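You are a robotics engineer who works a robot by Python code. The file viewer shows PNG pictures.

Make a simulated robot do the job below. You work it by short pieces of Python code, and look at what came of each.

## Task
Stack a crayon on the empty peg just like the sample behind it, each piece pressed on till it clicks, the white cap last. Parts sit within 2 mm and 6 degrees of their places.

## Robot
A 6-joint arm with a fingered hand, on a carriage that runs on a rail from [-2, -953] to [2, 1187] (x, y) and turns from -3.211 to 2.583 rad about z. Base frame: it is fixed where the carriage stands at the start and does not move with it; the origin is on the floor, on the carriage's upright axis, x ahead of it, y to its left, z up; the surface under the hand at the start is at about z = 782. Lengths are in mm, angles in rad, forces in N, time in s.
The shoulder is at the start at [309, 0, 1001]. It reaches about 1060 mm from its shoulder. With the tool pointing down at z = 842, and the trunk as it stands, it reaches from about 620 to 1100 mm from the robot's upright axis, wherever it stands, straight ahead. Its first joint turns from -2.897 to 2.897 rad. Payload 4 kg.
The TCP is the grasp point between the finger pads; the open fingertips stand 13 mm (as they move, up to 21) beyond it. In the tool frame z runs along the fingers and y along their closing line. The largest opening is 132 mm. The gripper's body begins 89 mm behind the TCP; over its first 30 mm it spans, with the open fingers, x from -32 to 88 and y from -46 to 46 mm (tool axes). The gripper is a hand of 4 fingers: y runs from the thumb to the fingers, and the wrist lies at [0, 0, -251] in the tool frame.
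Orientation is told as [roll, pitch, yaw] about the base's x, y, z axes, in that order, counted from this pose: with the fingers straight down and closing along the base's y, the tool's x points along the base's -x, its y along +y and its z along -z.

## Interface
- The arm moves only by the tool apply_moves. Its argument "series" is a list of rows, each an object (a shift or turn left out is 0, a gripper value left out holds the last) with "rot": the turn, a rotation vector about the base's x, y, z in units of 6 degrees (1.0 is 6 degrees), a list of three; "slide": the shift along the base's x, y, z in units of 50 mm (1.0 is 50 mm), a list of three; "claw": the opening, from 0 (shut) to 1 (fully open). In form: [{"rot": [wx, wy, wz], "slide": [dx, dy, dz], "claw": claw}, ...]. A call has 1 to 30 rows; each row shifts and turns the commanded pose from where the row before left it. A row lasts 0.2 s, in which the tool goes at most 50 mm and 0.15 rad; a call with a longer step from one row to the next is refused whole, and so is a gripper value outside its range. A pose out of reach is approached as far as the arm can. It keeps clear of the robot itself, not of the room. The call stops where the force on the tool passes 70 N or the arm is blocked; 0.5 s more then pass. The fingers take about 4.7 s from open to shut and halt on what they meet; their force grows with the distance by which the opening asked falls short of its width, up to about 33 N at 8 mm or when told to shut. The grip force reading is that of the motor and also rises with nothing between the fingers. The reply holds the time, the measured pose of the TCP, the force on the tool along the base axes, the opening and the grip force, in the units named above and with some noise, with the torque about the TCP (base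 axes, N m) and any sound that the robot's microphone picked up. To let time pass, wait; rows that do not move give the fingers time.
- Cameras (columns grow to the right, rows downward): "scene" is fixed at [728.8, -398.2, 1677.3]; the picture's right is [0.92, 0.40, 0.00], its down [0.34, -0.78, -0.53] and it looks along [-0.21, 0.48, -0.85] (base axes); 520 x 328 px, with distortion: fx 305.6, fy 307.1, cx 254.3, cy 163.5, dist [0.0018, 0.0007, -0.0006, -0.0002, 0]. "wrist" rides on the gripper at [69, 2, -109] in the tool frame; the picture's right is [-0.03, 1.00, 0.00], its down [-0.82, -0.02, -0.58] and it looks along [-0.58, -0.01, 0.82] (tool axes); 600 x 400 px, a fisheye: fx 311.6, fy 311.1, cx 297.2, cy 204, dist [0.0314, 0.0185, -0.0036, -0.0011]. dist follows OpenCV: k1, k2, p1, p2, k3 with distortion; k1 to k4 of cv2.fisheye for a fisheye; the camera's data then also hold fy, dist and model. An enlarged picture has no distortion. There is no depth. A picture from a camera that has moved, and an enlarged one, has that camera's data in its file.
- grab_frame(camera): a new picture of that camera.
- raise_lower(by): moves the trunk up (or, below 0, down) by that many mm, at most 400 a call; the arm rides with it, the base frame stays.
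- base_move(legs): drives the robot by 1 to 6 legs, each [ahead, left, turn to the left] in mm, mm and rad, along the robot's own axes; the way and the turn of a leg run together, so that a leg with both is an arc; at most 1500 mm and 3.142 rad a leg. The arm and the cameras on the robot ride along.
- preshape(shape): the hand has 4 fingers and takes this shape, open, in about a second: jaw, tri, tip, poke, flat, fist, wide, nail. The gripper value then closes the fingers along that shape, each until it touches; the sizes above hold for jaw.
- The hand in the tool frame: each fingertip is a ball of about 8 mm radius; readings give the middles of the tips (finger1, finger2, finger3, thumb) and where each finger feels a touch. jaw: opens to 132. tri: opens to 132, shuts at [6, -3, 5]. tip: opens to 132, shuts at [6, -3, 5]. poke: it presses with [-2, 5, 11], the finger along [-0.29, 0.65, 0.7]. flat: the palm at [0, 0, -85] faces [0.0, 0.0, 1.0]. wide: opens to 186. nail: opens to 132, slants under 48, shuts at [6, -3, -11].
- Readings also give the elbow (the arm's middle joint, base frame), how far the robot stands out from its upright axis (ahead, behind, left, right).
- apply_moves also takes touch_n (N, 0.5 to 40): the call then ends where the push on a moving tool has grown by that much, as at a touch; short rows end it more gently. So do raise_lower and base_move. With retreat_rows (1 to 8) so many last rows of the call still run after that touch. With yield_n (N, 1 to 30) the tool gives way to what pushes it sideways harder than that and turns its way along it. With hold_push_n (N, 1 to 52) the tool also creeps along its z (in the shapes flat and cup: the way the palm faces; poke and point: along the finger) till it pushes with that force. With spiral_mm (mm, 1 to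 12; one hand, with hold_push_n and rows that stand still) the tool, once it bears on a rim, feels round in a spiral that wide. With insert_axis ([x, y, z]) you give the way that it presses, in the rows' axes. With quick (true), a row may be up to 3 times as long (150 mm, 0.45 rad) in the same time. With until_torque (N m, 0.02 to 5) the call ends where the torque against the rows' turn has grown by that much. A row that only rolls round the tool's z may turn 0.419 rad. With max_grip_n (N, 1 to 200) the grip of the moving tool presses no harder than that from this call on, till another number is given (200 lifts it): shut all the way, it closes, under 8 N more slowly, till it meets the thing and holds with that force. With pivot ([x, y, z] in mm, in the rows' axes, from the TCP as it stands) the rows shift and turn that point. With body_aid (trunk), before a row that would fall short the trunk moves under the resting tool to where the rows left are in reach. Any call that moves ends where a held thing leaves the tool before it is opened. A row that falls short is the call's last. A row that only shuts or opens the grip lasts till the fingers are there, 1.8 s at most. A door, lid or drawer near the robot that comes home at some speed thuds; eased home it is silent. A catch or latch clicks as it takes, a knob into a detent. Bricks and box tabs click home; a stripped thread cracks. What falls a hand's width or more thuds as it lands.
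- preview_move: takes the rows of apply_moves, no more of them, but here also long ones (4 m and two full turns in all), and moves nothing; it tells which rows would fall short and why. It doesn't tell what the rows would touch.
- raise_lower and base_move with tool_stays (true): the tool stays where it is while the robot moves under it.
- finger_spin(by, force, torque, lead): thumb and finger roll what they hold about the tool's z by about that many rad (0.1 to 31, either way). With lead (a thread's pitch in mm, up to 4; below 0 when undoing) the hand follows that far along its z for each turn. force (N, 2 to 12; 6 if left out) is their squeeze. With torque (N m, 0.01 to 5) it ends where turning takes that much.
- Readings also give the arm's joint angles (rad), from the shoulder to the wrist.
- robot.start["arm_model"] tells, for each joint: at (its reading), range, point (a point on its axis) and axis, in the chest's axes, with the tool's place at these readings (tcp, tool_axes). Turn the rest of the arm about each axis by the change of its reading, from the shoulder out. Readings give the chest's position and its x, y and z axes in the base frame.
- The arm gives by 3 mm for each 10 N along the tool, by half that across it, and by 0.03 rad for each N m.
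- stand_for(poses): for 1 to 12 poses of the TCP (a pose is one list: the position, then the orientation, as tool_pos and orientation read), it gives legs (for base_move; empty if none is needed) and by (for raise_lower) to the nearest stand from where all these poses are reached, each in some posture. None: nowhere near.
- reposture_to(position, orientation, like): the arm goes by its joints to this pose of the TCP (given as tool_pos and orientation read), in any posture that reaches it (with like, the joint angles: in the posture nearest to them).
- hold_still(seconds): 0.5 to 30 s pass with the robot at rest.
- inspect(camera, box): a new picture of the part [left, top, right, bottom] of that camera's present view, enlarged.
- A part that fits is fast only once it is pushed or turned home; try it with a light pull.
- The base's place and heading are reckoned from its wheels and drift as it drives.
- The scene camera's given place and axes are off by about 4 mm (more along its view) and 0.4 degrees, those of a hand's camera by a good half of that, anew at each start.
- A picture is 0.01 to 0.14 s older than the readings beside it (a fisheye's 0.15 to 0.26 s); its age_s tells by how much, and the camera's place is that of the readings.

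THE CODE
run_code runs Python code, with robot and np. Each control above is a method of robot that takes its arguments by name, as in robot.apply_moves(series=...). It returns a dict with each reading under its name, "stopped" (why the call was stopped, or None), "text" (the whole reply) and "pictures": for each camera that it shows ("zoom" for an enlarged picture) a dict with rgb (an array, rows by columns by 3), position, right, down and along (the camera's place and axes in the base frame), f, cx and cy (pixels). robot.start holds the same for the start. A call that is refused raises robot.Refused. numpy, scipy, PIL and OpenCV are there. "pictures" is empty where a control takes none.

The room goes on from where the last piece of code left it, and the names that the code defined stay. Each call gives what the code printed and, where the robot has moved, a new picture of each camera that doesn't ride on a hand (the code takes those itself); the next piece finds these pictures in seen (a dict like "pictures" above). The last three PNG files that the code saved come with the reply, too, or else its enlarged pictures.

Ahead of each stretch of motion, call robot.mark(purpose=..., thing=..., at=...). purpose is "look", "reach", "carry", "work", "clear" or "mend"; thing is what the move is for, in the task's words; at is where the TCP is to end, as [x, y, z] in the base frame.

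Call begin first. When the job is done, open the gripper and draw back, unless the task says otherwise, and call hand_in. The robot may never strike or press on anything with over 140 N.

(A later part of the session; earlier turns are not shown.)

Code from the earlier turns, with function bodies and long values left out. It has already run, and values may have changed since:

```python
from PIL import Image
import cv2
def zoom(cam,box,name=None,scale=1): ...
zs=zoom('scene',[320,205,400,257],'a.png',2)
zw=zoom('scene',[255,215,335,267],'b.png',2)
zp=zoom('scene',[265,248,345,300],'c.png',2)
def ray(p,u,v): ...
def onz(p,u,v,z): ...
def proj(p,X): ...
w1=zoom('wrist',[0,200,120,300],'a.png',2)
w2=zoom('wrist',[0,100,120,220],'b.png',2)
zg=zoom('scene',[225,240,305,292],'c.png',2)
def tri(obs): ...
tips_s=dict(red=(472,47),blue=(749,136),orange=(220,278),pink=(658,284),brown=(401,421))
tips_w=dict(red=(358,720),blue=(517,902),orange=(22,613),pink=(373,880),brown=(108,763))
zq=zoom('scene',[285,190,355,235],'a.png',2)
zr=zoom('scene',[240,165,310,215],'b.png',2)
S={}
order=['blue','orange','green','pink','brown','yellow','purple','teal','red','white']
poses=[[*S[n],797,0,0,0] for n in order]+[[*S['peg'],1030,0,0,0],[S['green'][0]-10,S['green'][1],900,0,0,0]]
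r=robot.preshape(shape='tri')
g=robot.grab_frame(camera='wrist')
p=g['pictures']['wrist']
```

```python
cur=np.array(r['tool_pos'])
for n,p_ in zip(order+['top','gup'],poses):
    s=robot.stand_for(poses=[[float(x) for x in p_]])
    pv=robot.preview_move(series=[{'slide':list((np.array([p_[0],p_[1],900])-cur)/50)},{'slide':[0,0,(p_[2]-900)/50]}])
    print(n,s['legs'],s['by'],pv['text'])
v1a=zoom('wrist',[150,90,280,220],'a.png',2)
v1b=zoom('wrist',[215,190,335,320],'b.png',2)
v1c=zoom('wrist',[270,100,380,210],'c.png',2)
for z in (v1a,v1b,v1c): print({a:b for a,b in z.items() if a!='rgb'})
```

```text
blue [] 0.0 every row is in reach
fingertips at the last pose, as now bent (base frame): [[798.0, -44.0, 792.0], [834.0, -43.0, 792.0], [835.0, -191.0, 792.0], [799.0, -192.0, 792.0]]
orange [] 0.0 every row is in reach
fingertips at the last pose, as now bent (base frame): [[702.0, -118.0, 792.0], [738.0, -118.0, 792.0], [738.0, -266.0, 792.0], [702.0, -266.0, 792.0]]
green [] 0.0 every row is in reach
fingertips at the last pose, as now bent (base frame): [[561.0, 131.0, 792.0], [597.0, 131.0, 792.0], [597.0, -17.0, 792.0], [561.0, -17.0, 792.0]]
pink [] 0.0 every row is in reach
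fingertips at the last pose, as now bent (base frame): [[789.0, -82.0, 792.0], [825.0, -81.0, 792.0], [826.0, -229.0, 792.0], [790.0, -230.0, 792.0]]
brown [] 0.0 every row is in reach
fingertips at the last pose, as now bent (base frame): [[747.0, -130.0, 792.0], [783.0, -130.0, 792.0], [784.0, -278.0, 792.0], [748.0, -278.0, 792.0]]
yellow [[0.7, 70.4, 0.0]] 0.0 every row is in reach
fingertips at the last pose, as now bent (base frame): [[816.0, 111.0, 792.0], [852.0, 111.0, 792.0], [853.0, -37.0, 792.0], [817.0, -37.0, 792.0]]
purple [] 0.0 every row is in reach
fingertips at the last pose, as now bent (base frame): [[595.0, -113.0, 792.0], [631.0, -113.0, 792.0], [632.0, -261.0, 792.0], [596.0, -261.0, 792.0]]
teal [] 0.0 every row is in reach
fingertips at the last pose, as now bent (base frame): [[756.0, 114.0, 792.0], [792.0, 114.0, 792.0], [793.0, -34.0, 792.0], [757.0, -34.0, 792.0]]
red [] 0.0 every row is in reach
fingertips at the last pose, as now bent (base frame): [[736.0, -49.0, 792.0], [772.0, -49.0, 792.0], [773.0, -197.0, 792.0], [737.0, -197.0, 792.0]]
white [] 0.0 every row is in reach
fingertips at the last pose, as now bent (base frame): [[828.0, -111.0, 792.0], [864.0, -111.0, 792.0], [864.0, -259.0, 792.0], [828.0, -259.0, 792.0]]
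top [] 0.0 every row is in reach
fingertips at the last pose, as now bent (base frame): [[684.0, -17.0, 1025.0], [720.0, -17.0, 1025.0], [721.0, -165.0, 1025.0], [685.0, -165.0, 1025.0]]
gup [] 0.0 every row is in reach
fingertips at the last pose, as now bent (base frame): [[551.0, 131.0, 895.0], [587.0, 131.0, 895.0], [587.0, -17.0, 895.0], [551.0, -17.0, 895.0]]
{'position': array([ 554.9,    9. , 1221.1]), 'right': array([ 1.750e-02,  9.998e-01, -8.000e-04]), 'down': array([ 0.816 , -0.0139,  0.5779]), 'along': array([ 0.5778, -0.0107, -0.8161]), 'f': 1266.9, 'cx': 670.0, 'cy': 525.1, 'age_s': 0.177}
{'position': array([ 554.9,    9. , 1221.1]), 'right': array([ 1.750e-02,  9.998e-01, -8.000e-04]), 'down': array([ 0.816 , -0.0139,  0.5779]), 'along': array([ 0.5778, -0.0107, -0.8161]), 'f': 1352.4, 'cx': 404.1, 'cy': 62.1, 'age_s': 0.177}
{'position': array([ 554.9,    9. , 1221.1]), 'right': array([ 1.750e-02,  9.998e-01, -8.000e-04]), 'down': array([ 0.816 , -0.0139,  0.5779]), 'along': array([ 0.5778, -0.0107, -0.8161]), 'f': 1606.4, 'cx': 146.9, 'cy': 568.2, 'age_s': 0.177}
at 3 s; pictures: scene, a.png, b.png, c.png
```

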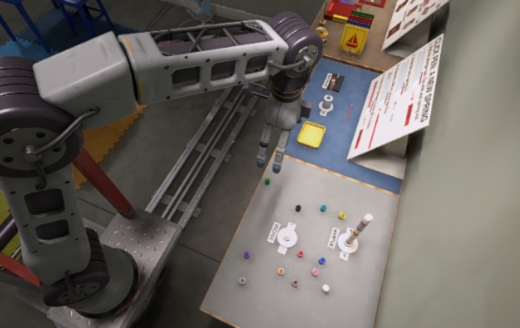

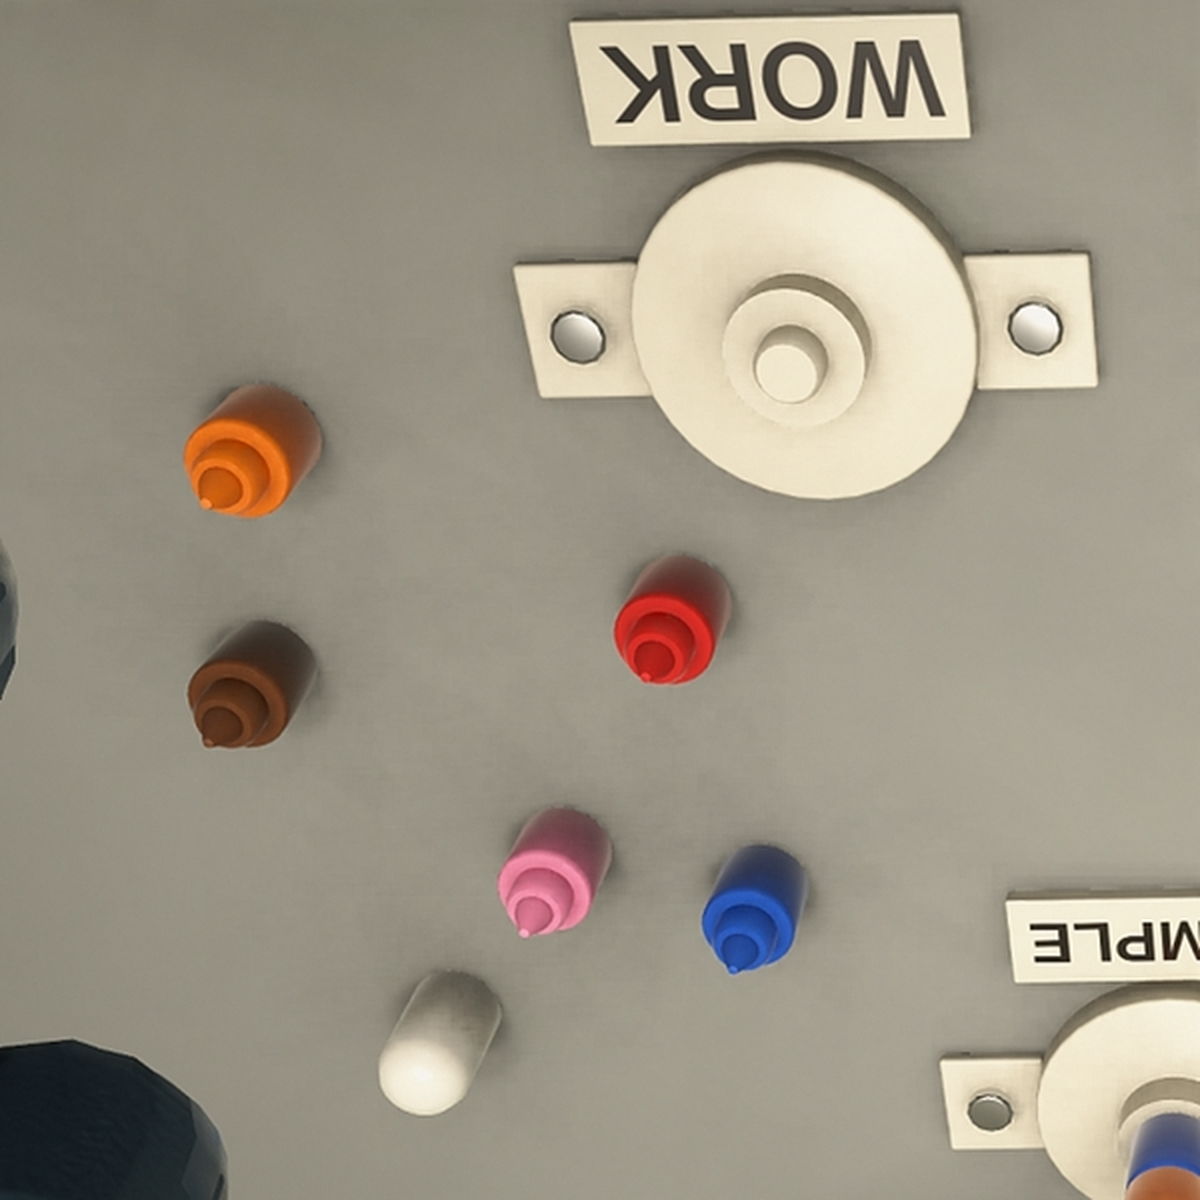

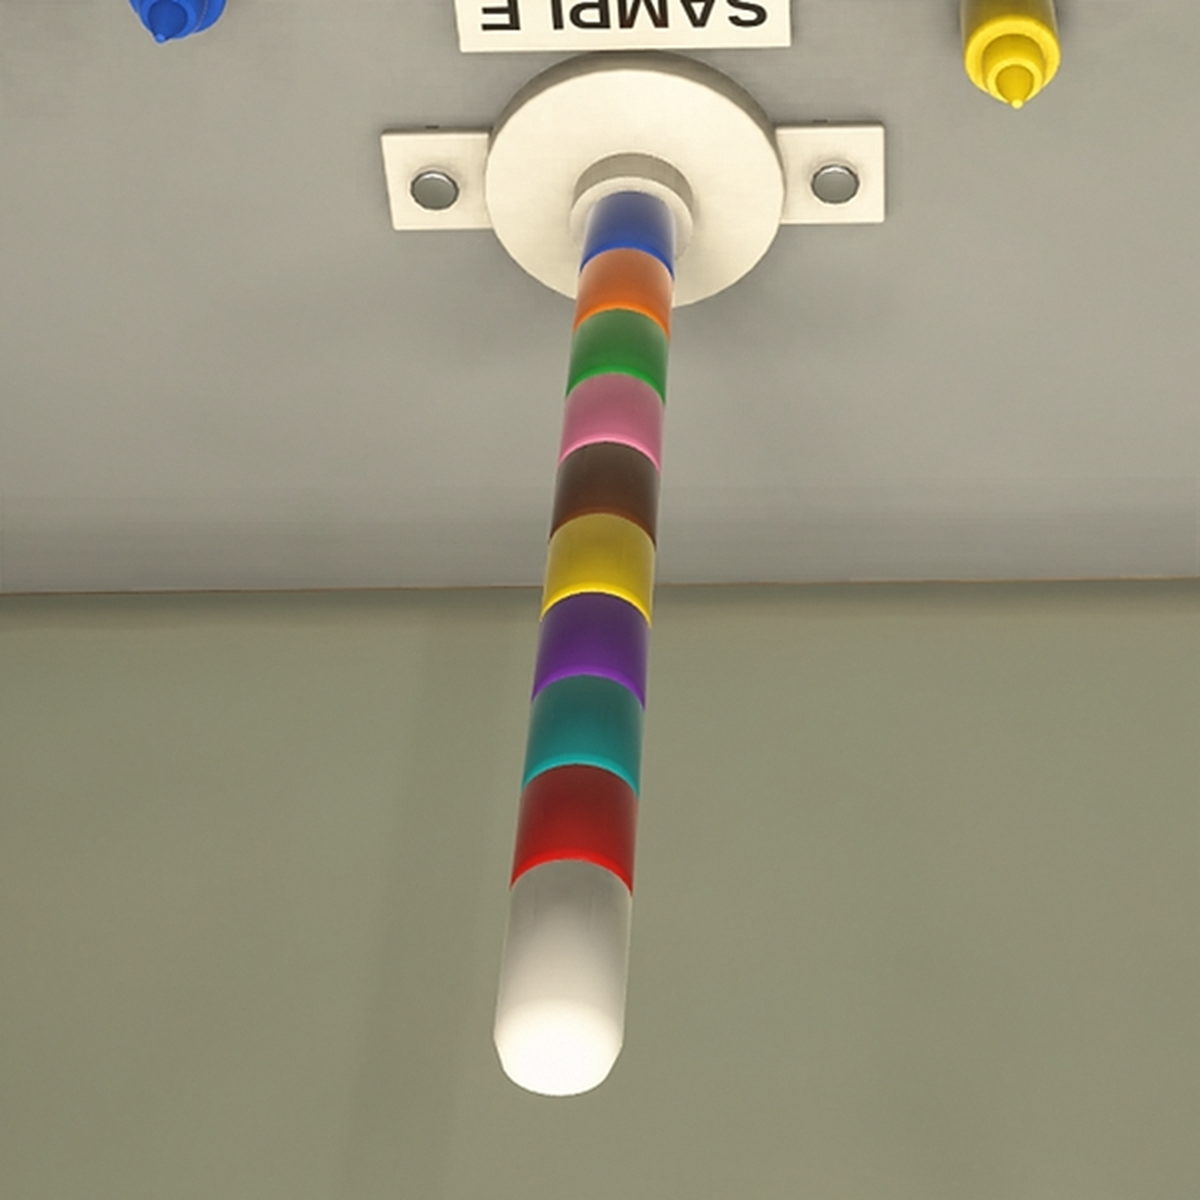

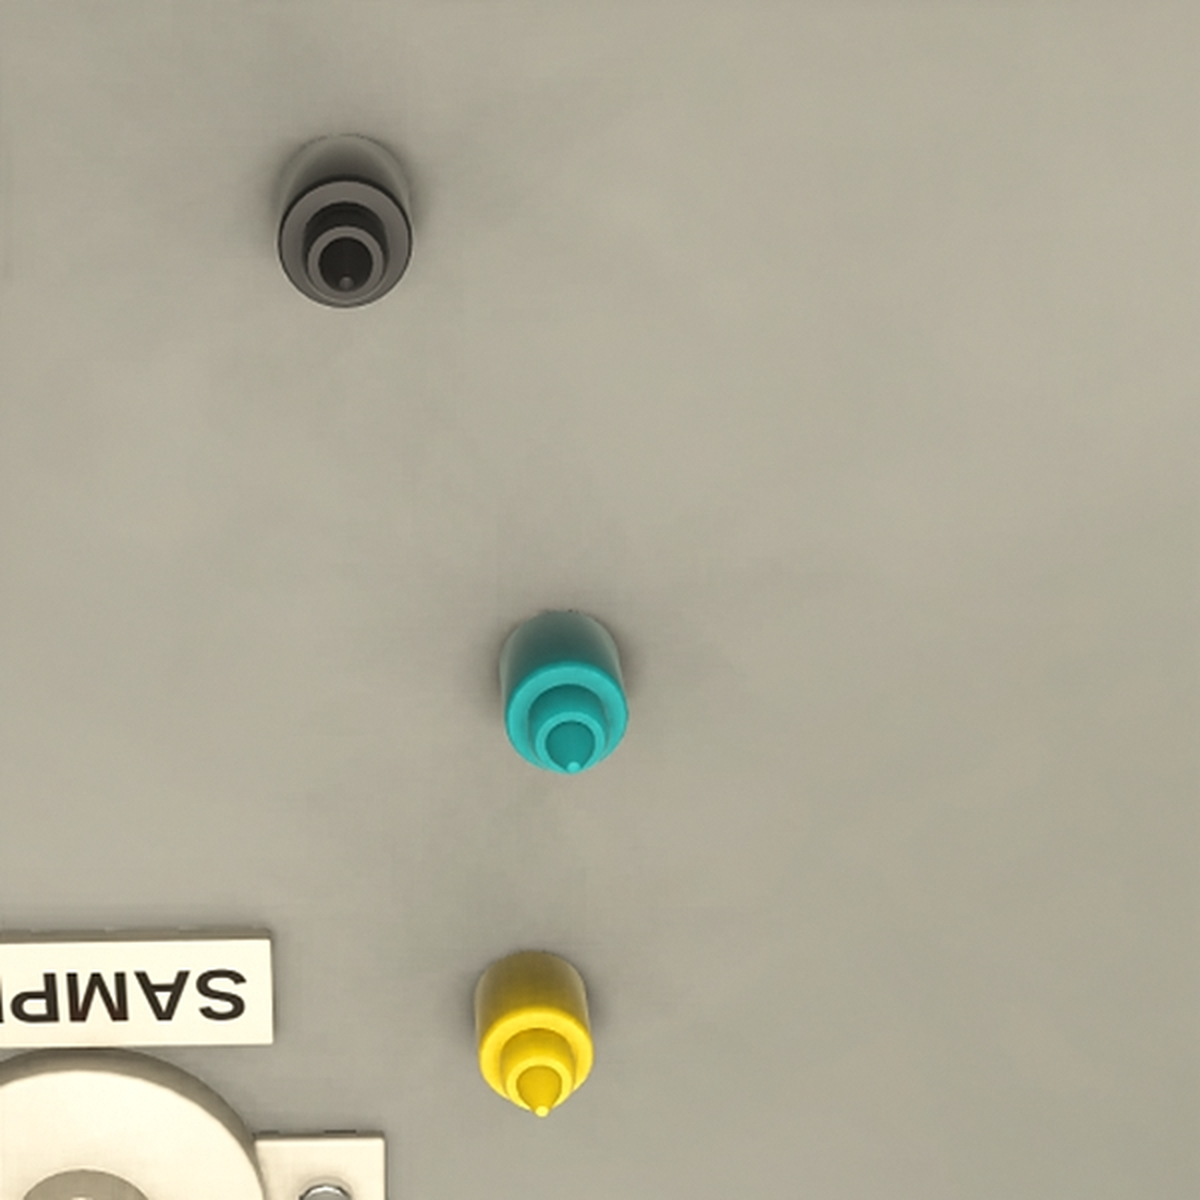

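```python
from scipy.spatial.transform import Rotation as Rot
LOG=[]
st=dict(r)
def show(r,keys=('t','tool_pos','orientation','contact_force','ft_torque','opening','grip_force','fingertips','stopped')):
    skip=('joint angles','elbow','trunk travel','robot x','stands out','chest')
    print('\n'.join(l for l in r['text'].split('\n') if not l.startswith(skip)))
    if r.get('stopped'): print('STOPPED',r['stopped'])
def go(rows,**k):
    global st
    st=robot.apply_moves(series=rows,**k);LOG.append(st);return st
def ease(n):
    t=np.linspace(0,1,n+1);return t*t*(3-2*t)
def line(d,n,rot=(0,0,0),claw=None,smooth=True):
    s=np.diff(ease(n) if smooth else np.linspace(0,1,n+1));rows=[]
    for k in s:
        row={'slide':[float(x) for x in np.array(d,float)*k/50],'rot':[float(x) for x in np.array(rot,float)*k/np.radians(6)]}
        if claw is not None: row['claw']=float(claw)
        rows.append(row)
    return rows
v1d=zoom('wrist',[315,10,365,55]);v1e=zoom('wrist',[105,45,185,105])
for n,(z,u,v) in dict(blue=(v1a,732,969),pink=(v1a,524,933),red=(v1a,645,678),orange=(v1a,206,504),brown=(v1a,208,742),teal=(v1c,573,767),yellow=(v1c,542,1111)).items():
    X=onz(z,u/2,v/2,815);print(n,X.round(1),(X[:2]-S[n]).round(1))
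print('peg',onz(v1a,787/2,371/2,806))
robot.mark(purpose="reach",thing="blue piece",at=[819,-116,799])
show(go(line([105,-70,-112],15,claw=46/132)))
g=robot.grab_frame(camera='wrist');p=g['pictures']['wrist'];Image.fromarray(p['rgb']).resize((1200,800),Image.LANCZOS).save('a.png')
```

```text
blue [ 821.3 -112.7  815. ] [4.8 4.2]
pink [ 812.5 -151.   815. ] [5.  3.9]
red [ 759.2 -118.5  815. ] [4.9 4.2]
orange [ 725.1 -187.6  815. ] [5.  3.7]
brown [ 770.7 -199.9  815. ] [4.8 3.6]
teal [778.3  44.8 815. ] [4.  4.5]
yellow [838.3  42.  815. ] [4.  4.7]
peg [706.79302038 -87.28008868 806.        ]
t: 6.7
tool_pos: [729.1, -62.1, 1000.7]
orientation: [0.0, 0.0, 0.004]
contact_force: [-0.4, 0.3, 0.1]
ft_torque: [0.01, -0.01, 0.01]
opening: 46.3
grip_force: 0.1
shape: tri
fingertips: [[18.0, 31.5, 4.2], [-17.3, 30.4, 5.4], [-17.9, -31.5, 5.0], [18.9, -31.6, 5.3]]
joints allow a turn about the tool's z of: [3.84, -2.094]
at 7 s; pictures: scene, a.png
```

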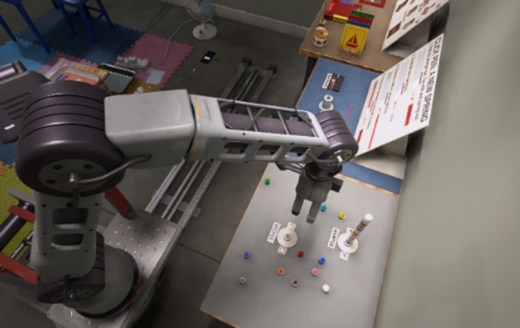

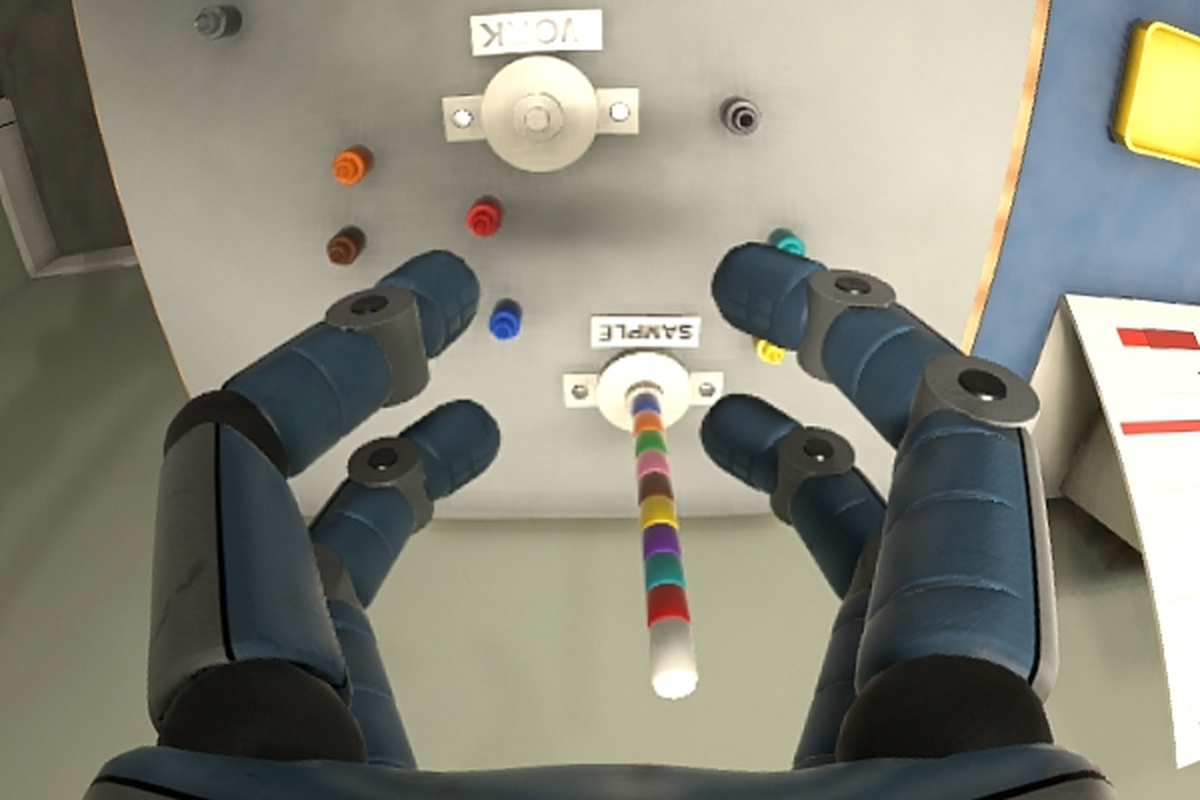

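```python
f1=zoom('wrist',[170,100,430,270],'a.png',2)
f2=zoom('scene',[270,150,370,230],'b.png',2)
v2a=zoom('wrist',[150,20,330,180],'c.png',2)
for z in (f1,v2a): print({a:b for a,b in z.items() if a!='rgb'})
```

```text
{'position': array([ 660. ,  -60.2, 1111.9]), 'right': array([1.830e-02, 9.998e-01, 4.000e-04]), 'down': array([ 0.8165, -0.0153,  0.5772]), 'along': array([ 0.5771, -0.0102, -0.8166]), 'f': 657.4, 'cx': 292.6, 'cy': 345.5, 'age_s': 0.185}
{'position': array([ 660. ,  -60.2, 1111.9]), 'right': array([1.830e-02, 9.998e-01, 4.000e-04]), 'down': array([ 0.8165, -0.0153,  0.5772]), 'along': array([ 0.5771, -0.0102, -0.8166]), 'f': 871.5, 'cx': 497.0, 'cy': 645.0, 'age_s': 0.185}
at 7 s; pictures: a.png, b.png, c.png
```

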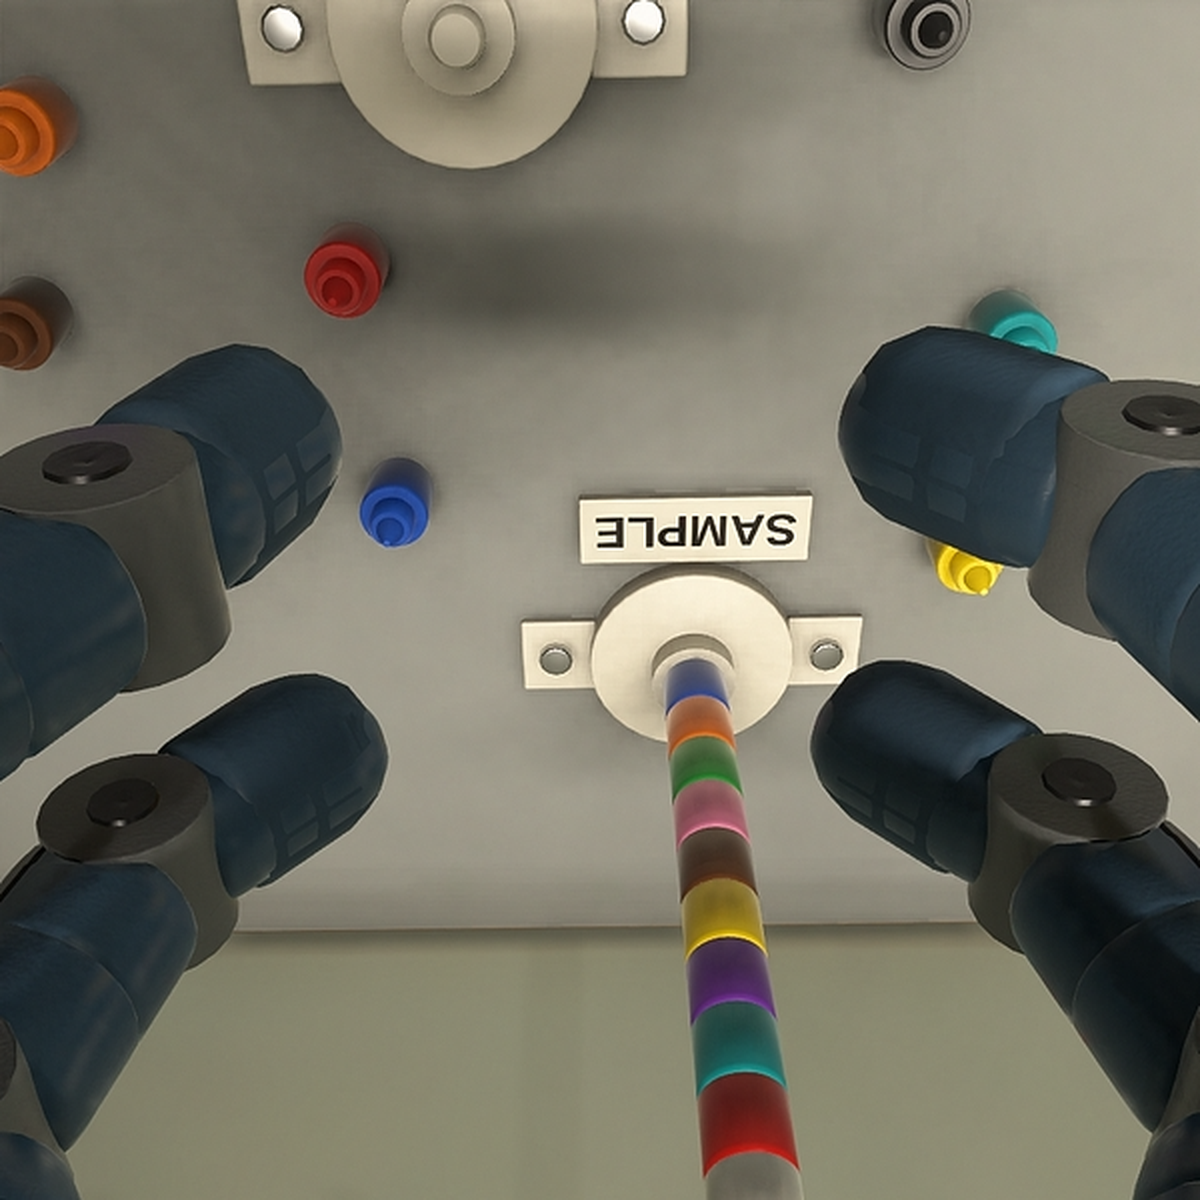

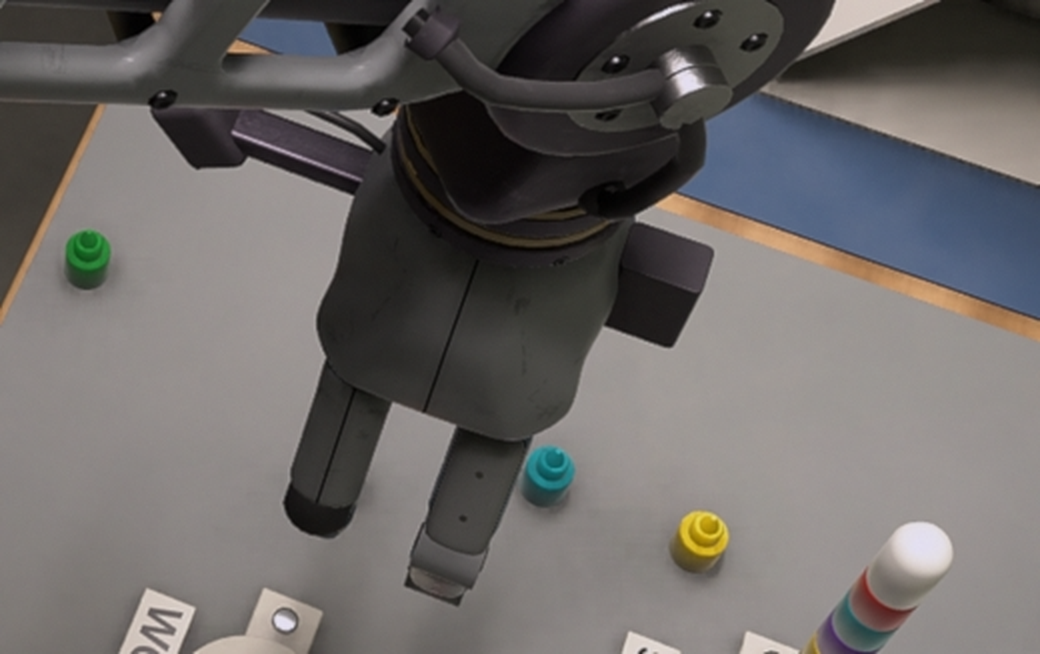

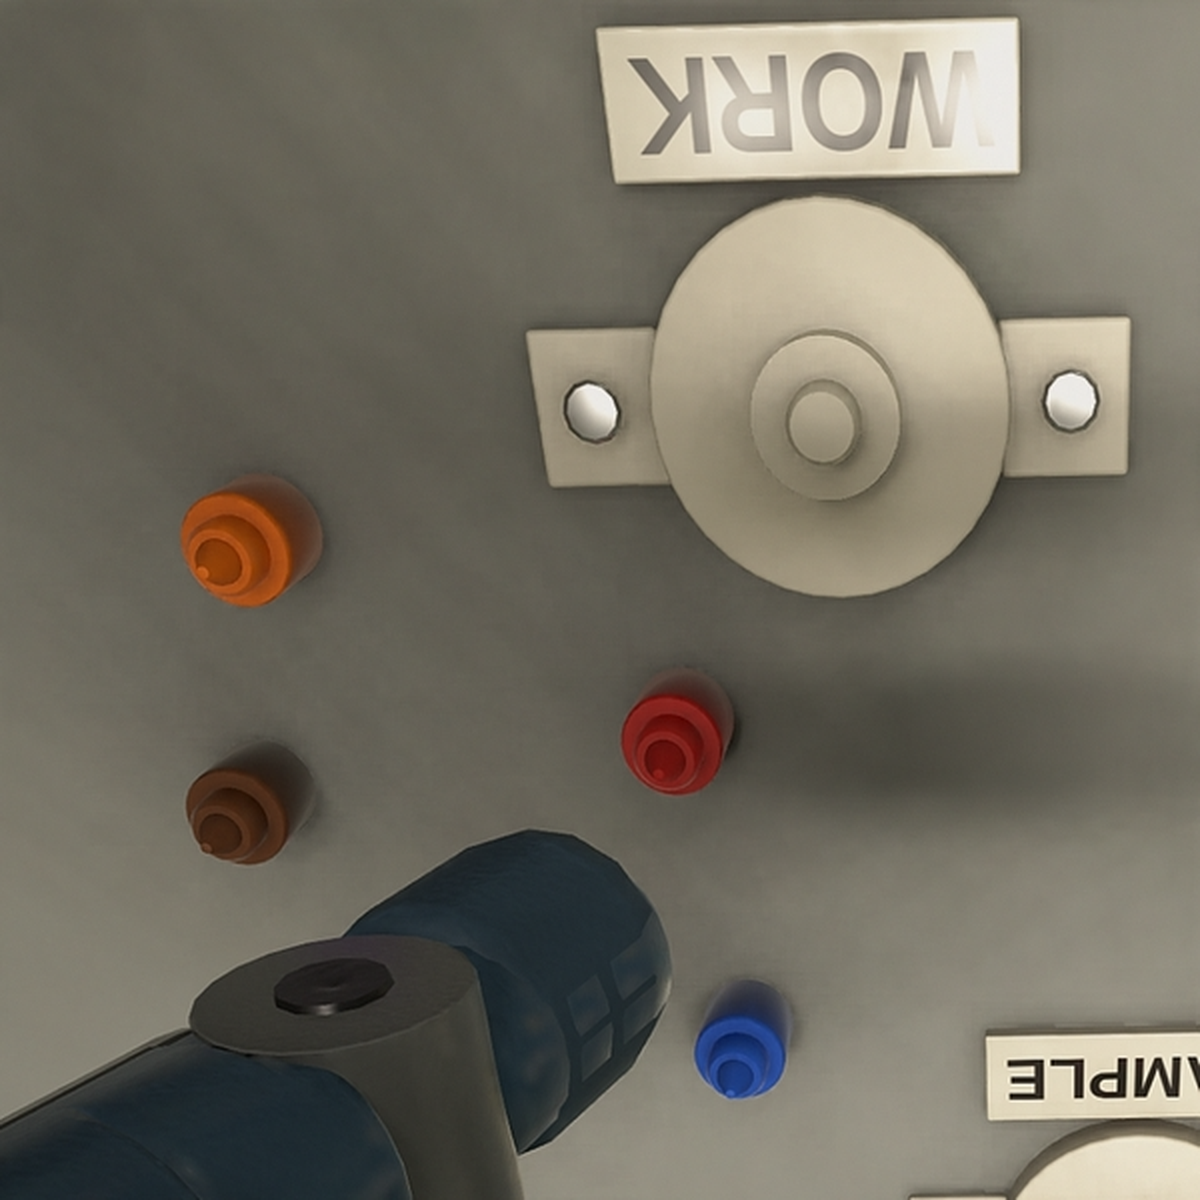

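```python
R0=np.diag([-1.,1,-1])
def Rz(a): return Rot.from_euler('z',a).as_matrix()
def camR(p): return np.c_[p['right'],p['down'],p['along']]
Ms=[R0.T@camR(w1),(Rz(.0055)@R0).T@camR(v1a),(Rz(.0055)@R0).T@camR(v2a)]
Rct=Rot.from_matrix(Ms).mean().as_matrix();print(Rct.T.round(4))
Cct=np.array([68.8,2.2,-109.4])
def toolcam(p,C=None,R=None):
    q=dict(p);R=Rct if R is None else R
    q['position']=Cct if C is None else C;q['right'],q['down'],q['along']=R.T;return q
def sph(c,r,cam):
    d=c-cam;L=np.linalg.norm(d);d/=L;a=np.cross(d,[0,1,0.1]);a/=np.linalg.norm(a);b=np.cross(d,a);t=np.linspace(0,2*np.pi,60)
    return c-d*r*r/L+r*np.sqrt(1-r*r/L/L)*(np.outer(np.cos(t),a)+np.outer(np.sin(t),b))
def draw(p,curves,name,scale=2,gain=1.0,col=(255,255,0)):
    im=cv2.resize(np.clip(255*(p['rgb']/255.)**(1/gain),0,255).astype(np.uint8),None,fx=scale,fy=scale,interpolation=cv2.INTER_CUBIC)
    for c in curves:
        uv=(proj(p,c)+.5)*scale-.5
        for u,v in uv: cv2.circle(im,(int(round(u)),int(round(v))),1,col,-1)
    Image.fromarray(im).save(name)
q=toolcam(f1)
tips=np.array([[18,31.2,5],[-18,31.2,5],[-18,-31.2,5],[18,-31.2,5]],float)
draw(q,[sph(t,8,Cct) for t in tips],'a.png',gain=1.6)
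for nm,(u,v,x) in dict(f1=(1167,413,28),f2=(1080,778,-8),f3=(123,800,-8),th=(87,460,28)).items():
    o,d=ray(q,u/2,v/2);print(nm,(o+d*(x-o[0])/d[0]).round(1))
def fray(u,v):
    pt=cv2.fisheye.undistortPoints(np.array([[[u,v]]],float),np.array([[311.6,0,297.2],[0,311.1,204],[0,0,1]]),np.array([0.0314,0.0185,-0.0036,-0.0011]))[0,0]
    return Rct@np.r_[pt,1]
d=fray(981/2,384/2);print('knuckle',Cct+d*(29-Cct[0])/d[0])
for n,a,b in (('blue',(732,969),(731,1094)),('red',(645,678),(658,774)),('orange',(206,504),(204,572)),('brown',(208,742),(207,848)),('peg',(787,371),(822,427)),('lab1',(571,23),(597,29)),('lab2',(970,138),(1019,173)),('scr',(578,337),(593,412))):
    print(n,tri([(v1a,a[0]/2,a[1]/2),(v2a,b[0]/2,b[1]/2)]))
for n,a in (('blue',(732,969)),('red',(645,678)),('orange',(206,504))):
    print(n,tri([(v1a,a[0]/2,a[1]/2),(w2,tips_w[n][0]/2,tips_w[n][1]/2)]))
# sample joints
sx=onz(v1b,635/2,188/2,790);print('sample',sx)
for u,v in ((631,191),(626,248),(621,308),(615,373),(609,442),(603,514),(596,591),(589,674),(581,764),(572,858)):
    o,d=ray(v1b,u/2,v/2);print((o+d*(sx[0]-8.9-o[0])/d[0]).round(1))
```

```text
[[-0.0238  0.9997 -0.    ]
 [-0.8159 -0.0194 -0.5779]
 [-0.5777 -0.0137  0.8161]]
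f1 [ 28.   44.7 -17.3]
f2 [ -8.   45.5 -16.2]
f3 [ -8.  -42.  -16.8]
th [ 28.  -35.1 -21.4]
knuckle [ 29.          51.25641017 -49.47870644]
blue (array([ 827.9, -115.7,  805.1]), [0.06, 0.06])
red (array([ 762. , -120.8,  808.9]), [0.38, 0.38])
orange (array([ 726.1, -189.4,  812.5]), [0.55, 0.55])
brown (array([ 773.9, -203.6,  808.9]), [0.56, 0.56])
peg (array([708.3, -88.5, 801.6]), [0.24, 0.24])
lab1 (array([ 655.5, -120.1,  783.3]), [0.52, 0.52])
lab2 (array([675.2, -56.1, 783. ]), [0.27, 0.27])
scr (array([ 708.1, -128.8,  783.5]), [0.36, 0.36])
blue (array([ 821.5, -112.5,  816.3]), [0.86, 0.86])
red (array([ 759.3, -118.2,  816.2]), [0.64, 0.64])
orange (array([ 725.2, -187.1,  816.1]), [0.52, 0.52])
sample [875.0626715  -31.32038975 790.        ]
[866.2 -30.9 802.9]
[866.2 -30.9 820.8]
[866.2 -30.8 838.6]
[866.2 -30.8 856.7]
[866.2 -30.8 874.8]
[866.2 -30.7 892.5]
[866.2 -30.7 910.3]
[866.2 -30.6 928.2]
[866.2 -30.6 946.3]
[866.2 -30.7 963.8]
at 7 s; pictures: a.png
```

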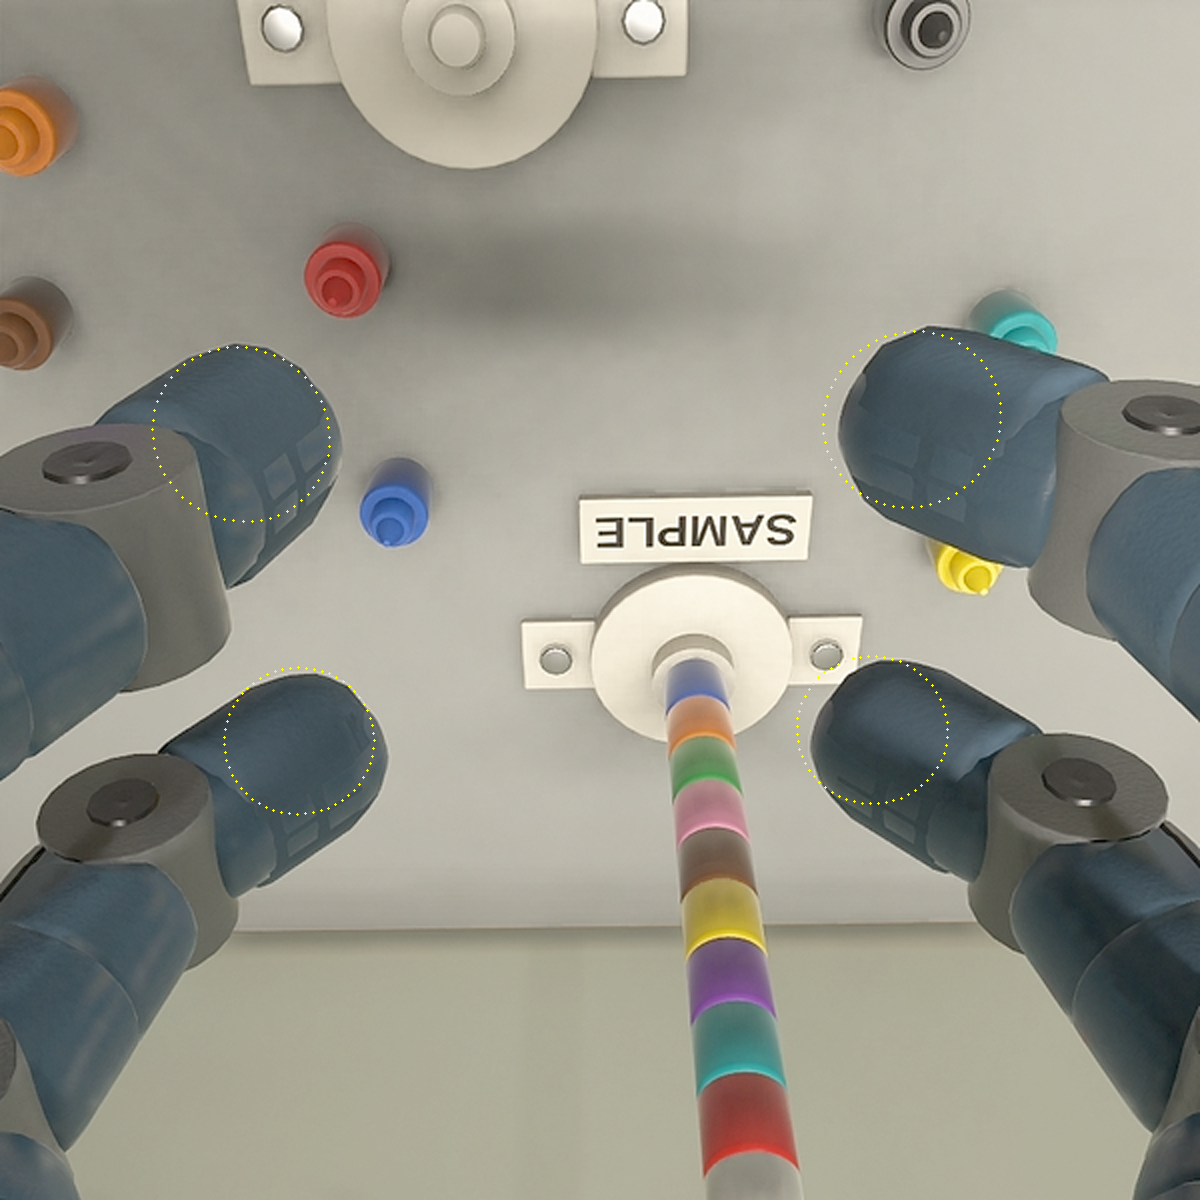

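```python
for nm,(u,v) in dict(boxTR=(708,272),boxB=(668,345),boxTL=(625,240),cam=(200,140),palmL=(320,320),palmR=(570,410)).items():
    o,d=ray(f2,u/2,v/2)
    print(nm,[((o+d*(y-o[1])/d[1])-[729.1-4,-62.1-3,1000.7]).round(0) for y in (-65,-80,-105)])
from scipy.ndimage import map_coordinates,gaussian_filter
from scipy.optimize import least_squares
gray=gaussian_filter(f1['rgb'][...,0].astype(float),0.7)
EP=[]
for i,t in enumerate(tips):
    c=proj(q,t+[0,1.3,0])[0];rad=8*q['f']/np.linalg.norm(t-Cct)
    angs=np.radians(np.arange(-95,25,4)) if t[1]<0 else np.radians(np.arange(155,275,4))
    for a in angs:
        s=np.arange(rad-8,rad+8,.25);pts=c+np.outer(s,[np.cos(a),np.sin(a)]);pr=map_coordinates(gray,[pts[:,1],pts[:,0]],order=1)
        k=np.argmax(np.gradient(gaussian_filter(pr,2)));EP.append((i,*pts[k]))
def res(x):
    C=Cct+x[:3];qq=toolcam(f1,C,Rot.from_rotvec(x[3:6]).as_matrix()@Rct);out=[]
    for i,u,v in EP:
        o,d=ray(qq,u,v);t=tips[i]+[0,np.sign(tips[i][1])*x[7],0];out.append((np.linalg.norm(np.cross(t-o,d))-x[6])/.5)
    return np.r_[out,x[:3]/2,x[3:6]/.003,x[7]/.3,(x[6]-8)/.5]
s=least_squares(res,np.r_[np.zeros(6),8,0]);print(s.x.round(4),np.std(s.fun[:-8])*.5)
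P={k:v+[4.5,2.7] for k,v in S.items()}
def handpts(o):
    y=o/2+8;pts=[]
    for sx_ in (18,-18):
        for sy in (1,-1):
            ch=np.array([[sx_,sy*y,5,8.5],[sx_,sy*(y+15),-17,11],[sx_,sy*(y*.5+41),-50,13],[sx_,sy*36,-95,13]])
            for a,b in zip(ch[:-1],ch[1:]):
                for t in np.linspace(0,1,6): pts.append(a+(b-a)*t)
    for z in range(-90,-260,-15):
        for x in (-22,0,22):
            for yy in (-36,0,36): pts.append([x,yy,z,12])
        if z>-140: pts.append([70,0,z,20])
        if z<-120: pts.append([-48,0,z,20])
    return np.array(pts)
def clearance(tcp,yaw,o,obst):
    h=handpts(o);W=h[:,:3]@(Rz(yaw)@R0).T+tcp;best=(1e9,'')
    for nm,(xy,rad,top) in obst.items():
        dr=np.linalg.norm(W[:,:2]-xy,axis=1)-rad;dz=W[:,2]-top
        d=np.where(dz>0,np.hypot(np.maximum(dr,0),dz),dr)-h[:,3]
        best=min(best,(round(float(d.min()),0),nm))
    return best
def obstacles(k,skip=True):
    ob={'sample':(P['sample'],9,992),'sbase':(P['sample'],30,791),'base':(P['peg'],30,791),'stack':(P['peg'],9,800+18*k+15)}
    for n in order[k+(1 if skip else 0):]+['black','gray']:
        ob[n]=(P[n],9,801 if n!='white' else 810);ob[n+'_t']=(P[n],4.5,815)
    return ob
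def tcp_for(xy,z,yaw,g=(18,0)):
    return np.r_[xy,z]-Rz(yaw)@R0@np.array([g[0],g[1],0.])
for k,n in enumerate(order):
    print(n,[(a,*clearance(tcp_for(P[n],798,np.radians(a)),np.radians(a),32,obstacles(k))) for a in range(-105,121,15)])
```

```text
boxTR [array([ 52.,   0., 139.]), array([ 50., -15., 163.]), array([ 46., -40., 204.])]
boxB [array([52.,  0., 99.]), array([ 49., -15., 125.]), array([ 46., -40., 169.])]
boxTL [array([ 31.,   0., 140.]), array([ 30., -15., 164.]), array([ 28., -40., 205.])]
cam [array([-77.,   0., 116.]), array([-74., -15., 141.]), array([-68., -40., 183.])]
palmL [array([-36.,   0.,  46.]), array([-34., -15.,  74.]), array([-31., -40., 121.])]
palmR [array([36.,  0., 47.]), array([ 35., -15.,  76.]), array([ 32., -40., 123.])]
[-9.4020e-01 -1.1561e+00  3.7738e+00  1.0000e-04  3.0000e-04  2.9000e-03
  8.6977e+00  3.0240e-01] 0.15216102946845492
blue [(-105, 3.0, 'white'), (-90, -2.0, 'pink'), (-75, -12.0, 'pink'), (-60, -10.0, 'pink'), (-45, -3.0, 'pink'), (-30, -5.0, 'pink'), (-15, -14.0, 'pink_t'), (0, -6.0, 'pink'), (15, 1.0, 'pink'), (30, 8.0, 'pink'), (45, 6.0, 'sample'), (60, 3.0, 'sample'), (75, 12.0, 'red_t'), (90, 7.0, 'red_t'), (105, 8.0, 'red_t'), (120, 4.0, 'red_t')]
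orange [(-105, -7.0, 'brown_t'), (-90, -2.0, 'brown_t'), (-75, -3.0, 'brown_t'), (-60, -12.0, 'brown_t'), (-45, -13.0, 'brown'), (-30, -2.0, 'brown'), (-15, 9.0, 'brown'), (0, -2.0, 'brown'), (15, -12.0, 'brown'), (30, -12.0, 'brown_t'), (45, -3.0, 'brown_t'), (60, -1.0, 'brown_t'), (75, -7.0, 'brown_t'), (90, -2.0, 'brown_t'), (105, 7.0, 'brown'), (120, 8.0, 'red_t')]
green [(-105, 70.0, 'black_t'), (-90, 62.0, 'black_t'), (-75, 59.0, 'black_t'), (-60, 62.0, 'black'), (-45, 68.0, 'black'), (-30, 77.0, 'black'), (-15, 78.0, 'black'), (0, 69.0, 'black'), (15, 62.0, 'black'), (30, 59.0, 'black_t'), (45, 61.0, 'black_t'), (60, 69.0, 'black_t'), (75, 70.0, 'black_t'), (90, 75.0, 'black_t'), (105, 84.0, 'black'), (120, 93.0, 'black')]
pink [(-105, -0.0, 'white'), (-90, -10.0, 'white'), (-75, -16.0, 'white'), (-60, -7.0, 'white'), (-45, 4.0, 'white'), (-30, 4.0, 'white'), (-15, -7.0, 'white'), (0, -16.0, 'white'), (15, -11.0, 'white'), (30, -1.0, 'white'), (45, -6.0, 'white'), (60, -6.0, 'white'), (75, 0.0, 'white'), (90, -1.0, 'red_t'), (105, -6.0, 'red_t'), (120, 0.0, 'red')]
brown [(-105, 31.0, 'white'), (-90, 25.0, 'white'), (-75, 22.0, 'white'), (-60, 21.0, 'white'), (-45, 12.0, 'white'), (-30, 10.0, 'white'), (-15, 17.0, 'white'), (0, 24.0, 'red_t'), (15, 24.0, 'red_t'), (30, 18.0, 'red_t'), (45, 12.0, 'red_t'), (60, 10.0, 'white'), (75, 13.0, 'white'), (90, 24.0, 'white'), (105, 22.0, 'white'), (120, 21.0, 'red')]
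yellow [(-105, 2.0, 'sbase'), (-90, 2.0, 'sbase'), (-75, -6.0, 'sample'), (-60, -11.0, 'sample'), (-45, -0.0, 'sample'), (-30, 2.0, 'sbase'), (-15, -0.0, 'sample'), (0, -1.0, 'sample'), (15, 11.0, 'sample'), (30, 8.0, 'sample'), (45, 15.0, 'sample'), (60, 15.0, 'teal'), (75, 6.0, 'teal_t'), (90, 4.0, 'teal_t'), (105, 5.0, 'sample'), (120, -4.0, 'teal_t')]
purple [(-105, 8.0, 'gray'), (-90, 16.0, 'gray'), (-75, 25.0, 'gray'), (-60, 16.0, 'gray'), (-45, 8.0, 'gray'), (-30, 3.0, 'gray_t'), (-15, 6.0, 'gray_t'), (0, 17.0, 'gray_t'), (15, 14.0, 'gray_t'), (30, 18.0, 'gray_t'), (45, 25.0, 'gray'), (60, 34.0, 'gray'), (75, 43.0, 'gray'), (90, 42.0, 'base'), (105, 44.0, 'base'), (120, 50.0, 'base')]
teal [(-105, 9.0, 'black_t'), (-90, 15.0, 'black_t'), (-75, 22.0, 'black_t'), (-60, 21.0, 'black_t'), (-45, 27.0, 'black'), (-30, 31.0, 'sample'), (-15, 40.0, 'sample'), (0, 38.0, 'sbase'), (15, 37.0, 'sbase'), (30, 41.0, 'sample'), (45, 50.0, 'sample'), (60, 46.0, 'black'), (75, 36.0, 'black'), (90, 28.0, 'black'), (105, 22.0, 'black_t'), (120, 21.0, 'black_t')]
red [(-105, -3.0, 'stack'), (-90, 4.0, 'base'), (-75, 9.0, 'base'), (-60, -0.0, 'stack'), (-45, -13.0, 'stack'), (-30, -20.0, 'stack'), (-15, -10.0, 'stack'), (0, 3.0, 'stack'), (15, 8.0, 'base'), (30, 2.0, 'base'), (45, -7.0, 'stack'), (60, -14.0, 'stack'), (75, -3.0, 'stack'), (90, -18.0, 'stack'), (105, -14.0, 'stack'), (120, -6.0, 'base')]
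white [(-105, 69.0, 'sample'), (-90, 70.0, 'sample'), (-75, 76.0, 'sample'), (-60, 86.0, 'sample'), (-45, 82.0, 'sbase'), (-30, 75.0, 'sbase'), (-15, 72.0, 'sbase'), (0, 70.0, 'sbase'), (15, 63.0, 'sbase'), (30, 60.0, 'sbase'), (45, 62.0, 'sbase'), (60, 62.0, 'sample'), (75, 55.0, 'sample'), (90, 56.0, 'sample'), (105, 65.0, 'sample'), (120, 60.0, 'sbase')]
at 7 s; pictures: none, as the robot has not moved
```

```python
print('cap', onz(v1a,424/2,1075/2,803), onz(v1a,424/2,1075/2,803)[:2]-S['white'])
def clr(n,k,a,g,o=28):
    ob=obstacles(k);t=tcp_for(P[n],798,np.radians(a),(g,0))
    return min(clearance(t,np.radians(a),oo,ob) for oo in (o,12))
for k,n in enumerate(order):
    if n in('green','white','teal'):continue
    for g in (18,-18):
        A=list(range(-180,121,3));c=[clr(n,k,a,g) for a in A]
        print(n,g,[(A[i],*c[i]) for i in range(1,len(A)-1) if c[i][0]>=c[i-1][0] and c[i][0]>c[i+1][0] and c[i][0]>3])
```

```text
cap [ 853.94461632 -183.12216678  803.        ] [7.74308661 1.0291733 ]
blue 18 [(36, 11.0, 'pink'), (75, 13.0, 'sample'), (111, 11.0, 'red_t')]
blue -18 [(-147, 8.0, 'sample'), (-99, 11.0, 'red_t'), (-69, 11.0, 'red_t')]
orange 18 []
orange -18 [(0, 28.0, 'brown')]
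pink 18 [(84, 4.0, 'red_t')]
pink -18 [(-96, 4.0, 'red_t'), (-30, 11.0, 'brown_t')]
brown 18 [(-126, 44.0, 'red'), (-63, 25.0, 'white'), (21, 27.0, 'red_t'), (51, 13.0, 'red_t'), (93, 25.0, 'white'), (114, 24.0, 'red')]
brown -18 [(-159, 27.0, 'red_t'), (-129, 13.0, 'red_t'), (-87, 25.0, 'white'), (-78, 24.0, 'stack'), (-48, 16.0, 'red'), (-3, 26.0, 'red_t'), (54, 44.0, 'red'), (117, 25.0, 'white')]
yellow 18 [(15, 12.0, 'sample'), (54, 19.0, 'teal'), (84, 6.0, 'teal_t'), (99, 8.0, 'sample')]
yellow -18 [(-165, 12.0, 'sample'), (-126, 19.0, 'teal'), (-96, 6.0, 'teal_t'), (-75, 10.0, 'teal_t'), (-3, 10.0, 'teal')]
purple 18 [(-150, 18.0, 'gray_t'), (-75, 21.0, 'gray'), (-39, 7.0, 'gray'), (3, 18.0, 'gray_t'), (81, 45.0, 'base')]
purple -18 [(-177, 18.0, 'gray_t'), (-147, 20.0, 'gray_t'), (-99, 45.0, 'base'), (-60, 51.0, 'base'), (30, 18.0, 'gray_t'), (105, 21.0, 'gray')]
red 18 [(-72, 11.0, 'base'), (9, 11.0, 'base'), (30, 4.0, 'base')]
red -18 [(-174, 12.0, 'base'), (-150, 4.0, 'base'), (111, 12.0, 'base')]
at 7 s; pictures: none, as the robot has not moved
```

```python
from scipy.interpolate import PchipInterpolator
cmd=np.array([729.0,-62.6,1000.8]);yaw=0.005;claw=46/132
def run(rows,**k):
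    "apply rows, keep track of the commanded pose"
    global cmd,yaw,claw
    r=go(rows,**k)
    cmd=cmd+50*np.sum([w.get('slide',[0,0,0]) for w in rows],axis=0);yaw+=np.radians(6)*sum(w.get('rot',[0,0,0])[2] for w in rows)
    for w in rows: claw=w.get('claw',claw)
    show(r);print('cmd',cmd.round(1),round(yaw,3),'meas-cmd',(np.array(r['tool_pos'])-cmd).round(1))
    return r
def bez(ctrl,t):
    from math import comb
    c=np.array(ctrl,float);n=len(c)-1
    return sum(comb(n,i)*np.outer((1-t)**(n-i)*t**i,c[i]) for i in range(n+1))
def rows_of(Q,cl=None):
    rows=[]
    for i,d in enumerate(np.diff(Q,axis=0)):
        w={'slide':[float(x) for x in d[:3]/50],'rot':[0.,0.,float(d[3]/np.radians(6))]}
        if cl is not None: w['claw']=float(cl[i] if np.ndim(cl) else cl)
        rows.append(w)
    return rows
def pathclr(Q,o,ob):
    T=np.linspace(0,len(Q)-1,4*len(Q));D=np.array([np.interp(T,np.arange(len(Q)),Q[:,j]) for j in range(4)]).T
    return min((*clearance(d[:3],d[3],o,ob),round(t,1)) for d,t in zip(D,T))
ya=np.radians(36);T=tcp_for(P['blue'],845,ya);print(T)
Q=bez([[*cmd,yaw],[775,-110,930,ya*.8],[T[0]-5,T[1]-5,890,ya],[*T,ya]],ease(11))
print(pathclr(Q,40,obstacles(0,False)),np.abs(np.diff(Q,axis=0)).max(0))
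robot.mark(purpose="reach",thing="blue piece",at=[float(T[0]),float(T[1]),798.])
assert pathclr(Q,40,obstacles(0,False))[0]>8
r=run(rows_of(Q,28/132))
g=robot.grab_frame(camera='wrist');p=g['pictures']['wrist'];Image.fromarray(p['rgb']).resize((1200,800),Image.LANCZOS).save('a.png')
v3=zoom('wrist',[200,60,400,260],'b.png',2)
s3=zoom('scene',[300,160,420,280],'c.png',2)
```

```text
[ 835.62446933 -103.70601057  845.        ]
(13.0, 'sample', np.float64(9.6)) [17.70287246 10.05270646 20.94169643  0.11769879]
t: 9.4
tool_pos: [835.8, -102.9, 843.3]
orientation: [0.0, 0.003, 0.626]
contact_force: [-0.2, -1.1, 0.3]
ft_torque: [0.02, 0.04, -0.03]
opening: 27.3
grip_force: 0.0
shape: tri
fingertips: [[18.5, 21.8, 4.5], [-18.8, 21.7, 4.5], [-18.8, -22.0, 6.5], [18.1, -22.0, 4.4]]
joints allow a turn about the tool's z of: [4.538, -1.222]
cmd [ 835.6 -103.7  845. ] 0.628 meas-cmd [ 0.2  0.8 -1.7]
at 9 s; pictures: scene, a.png, b.png, c.png
```

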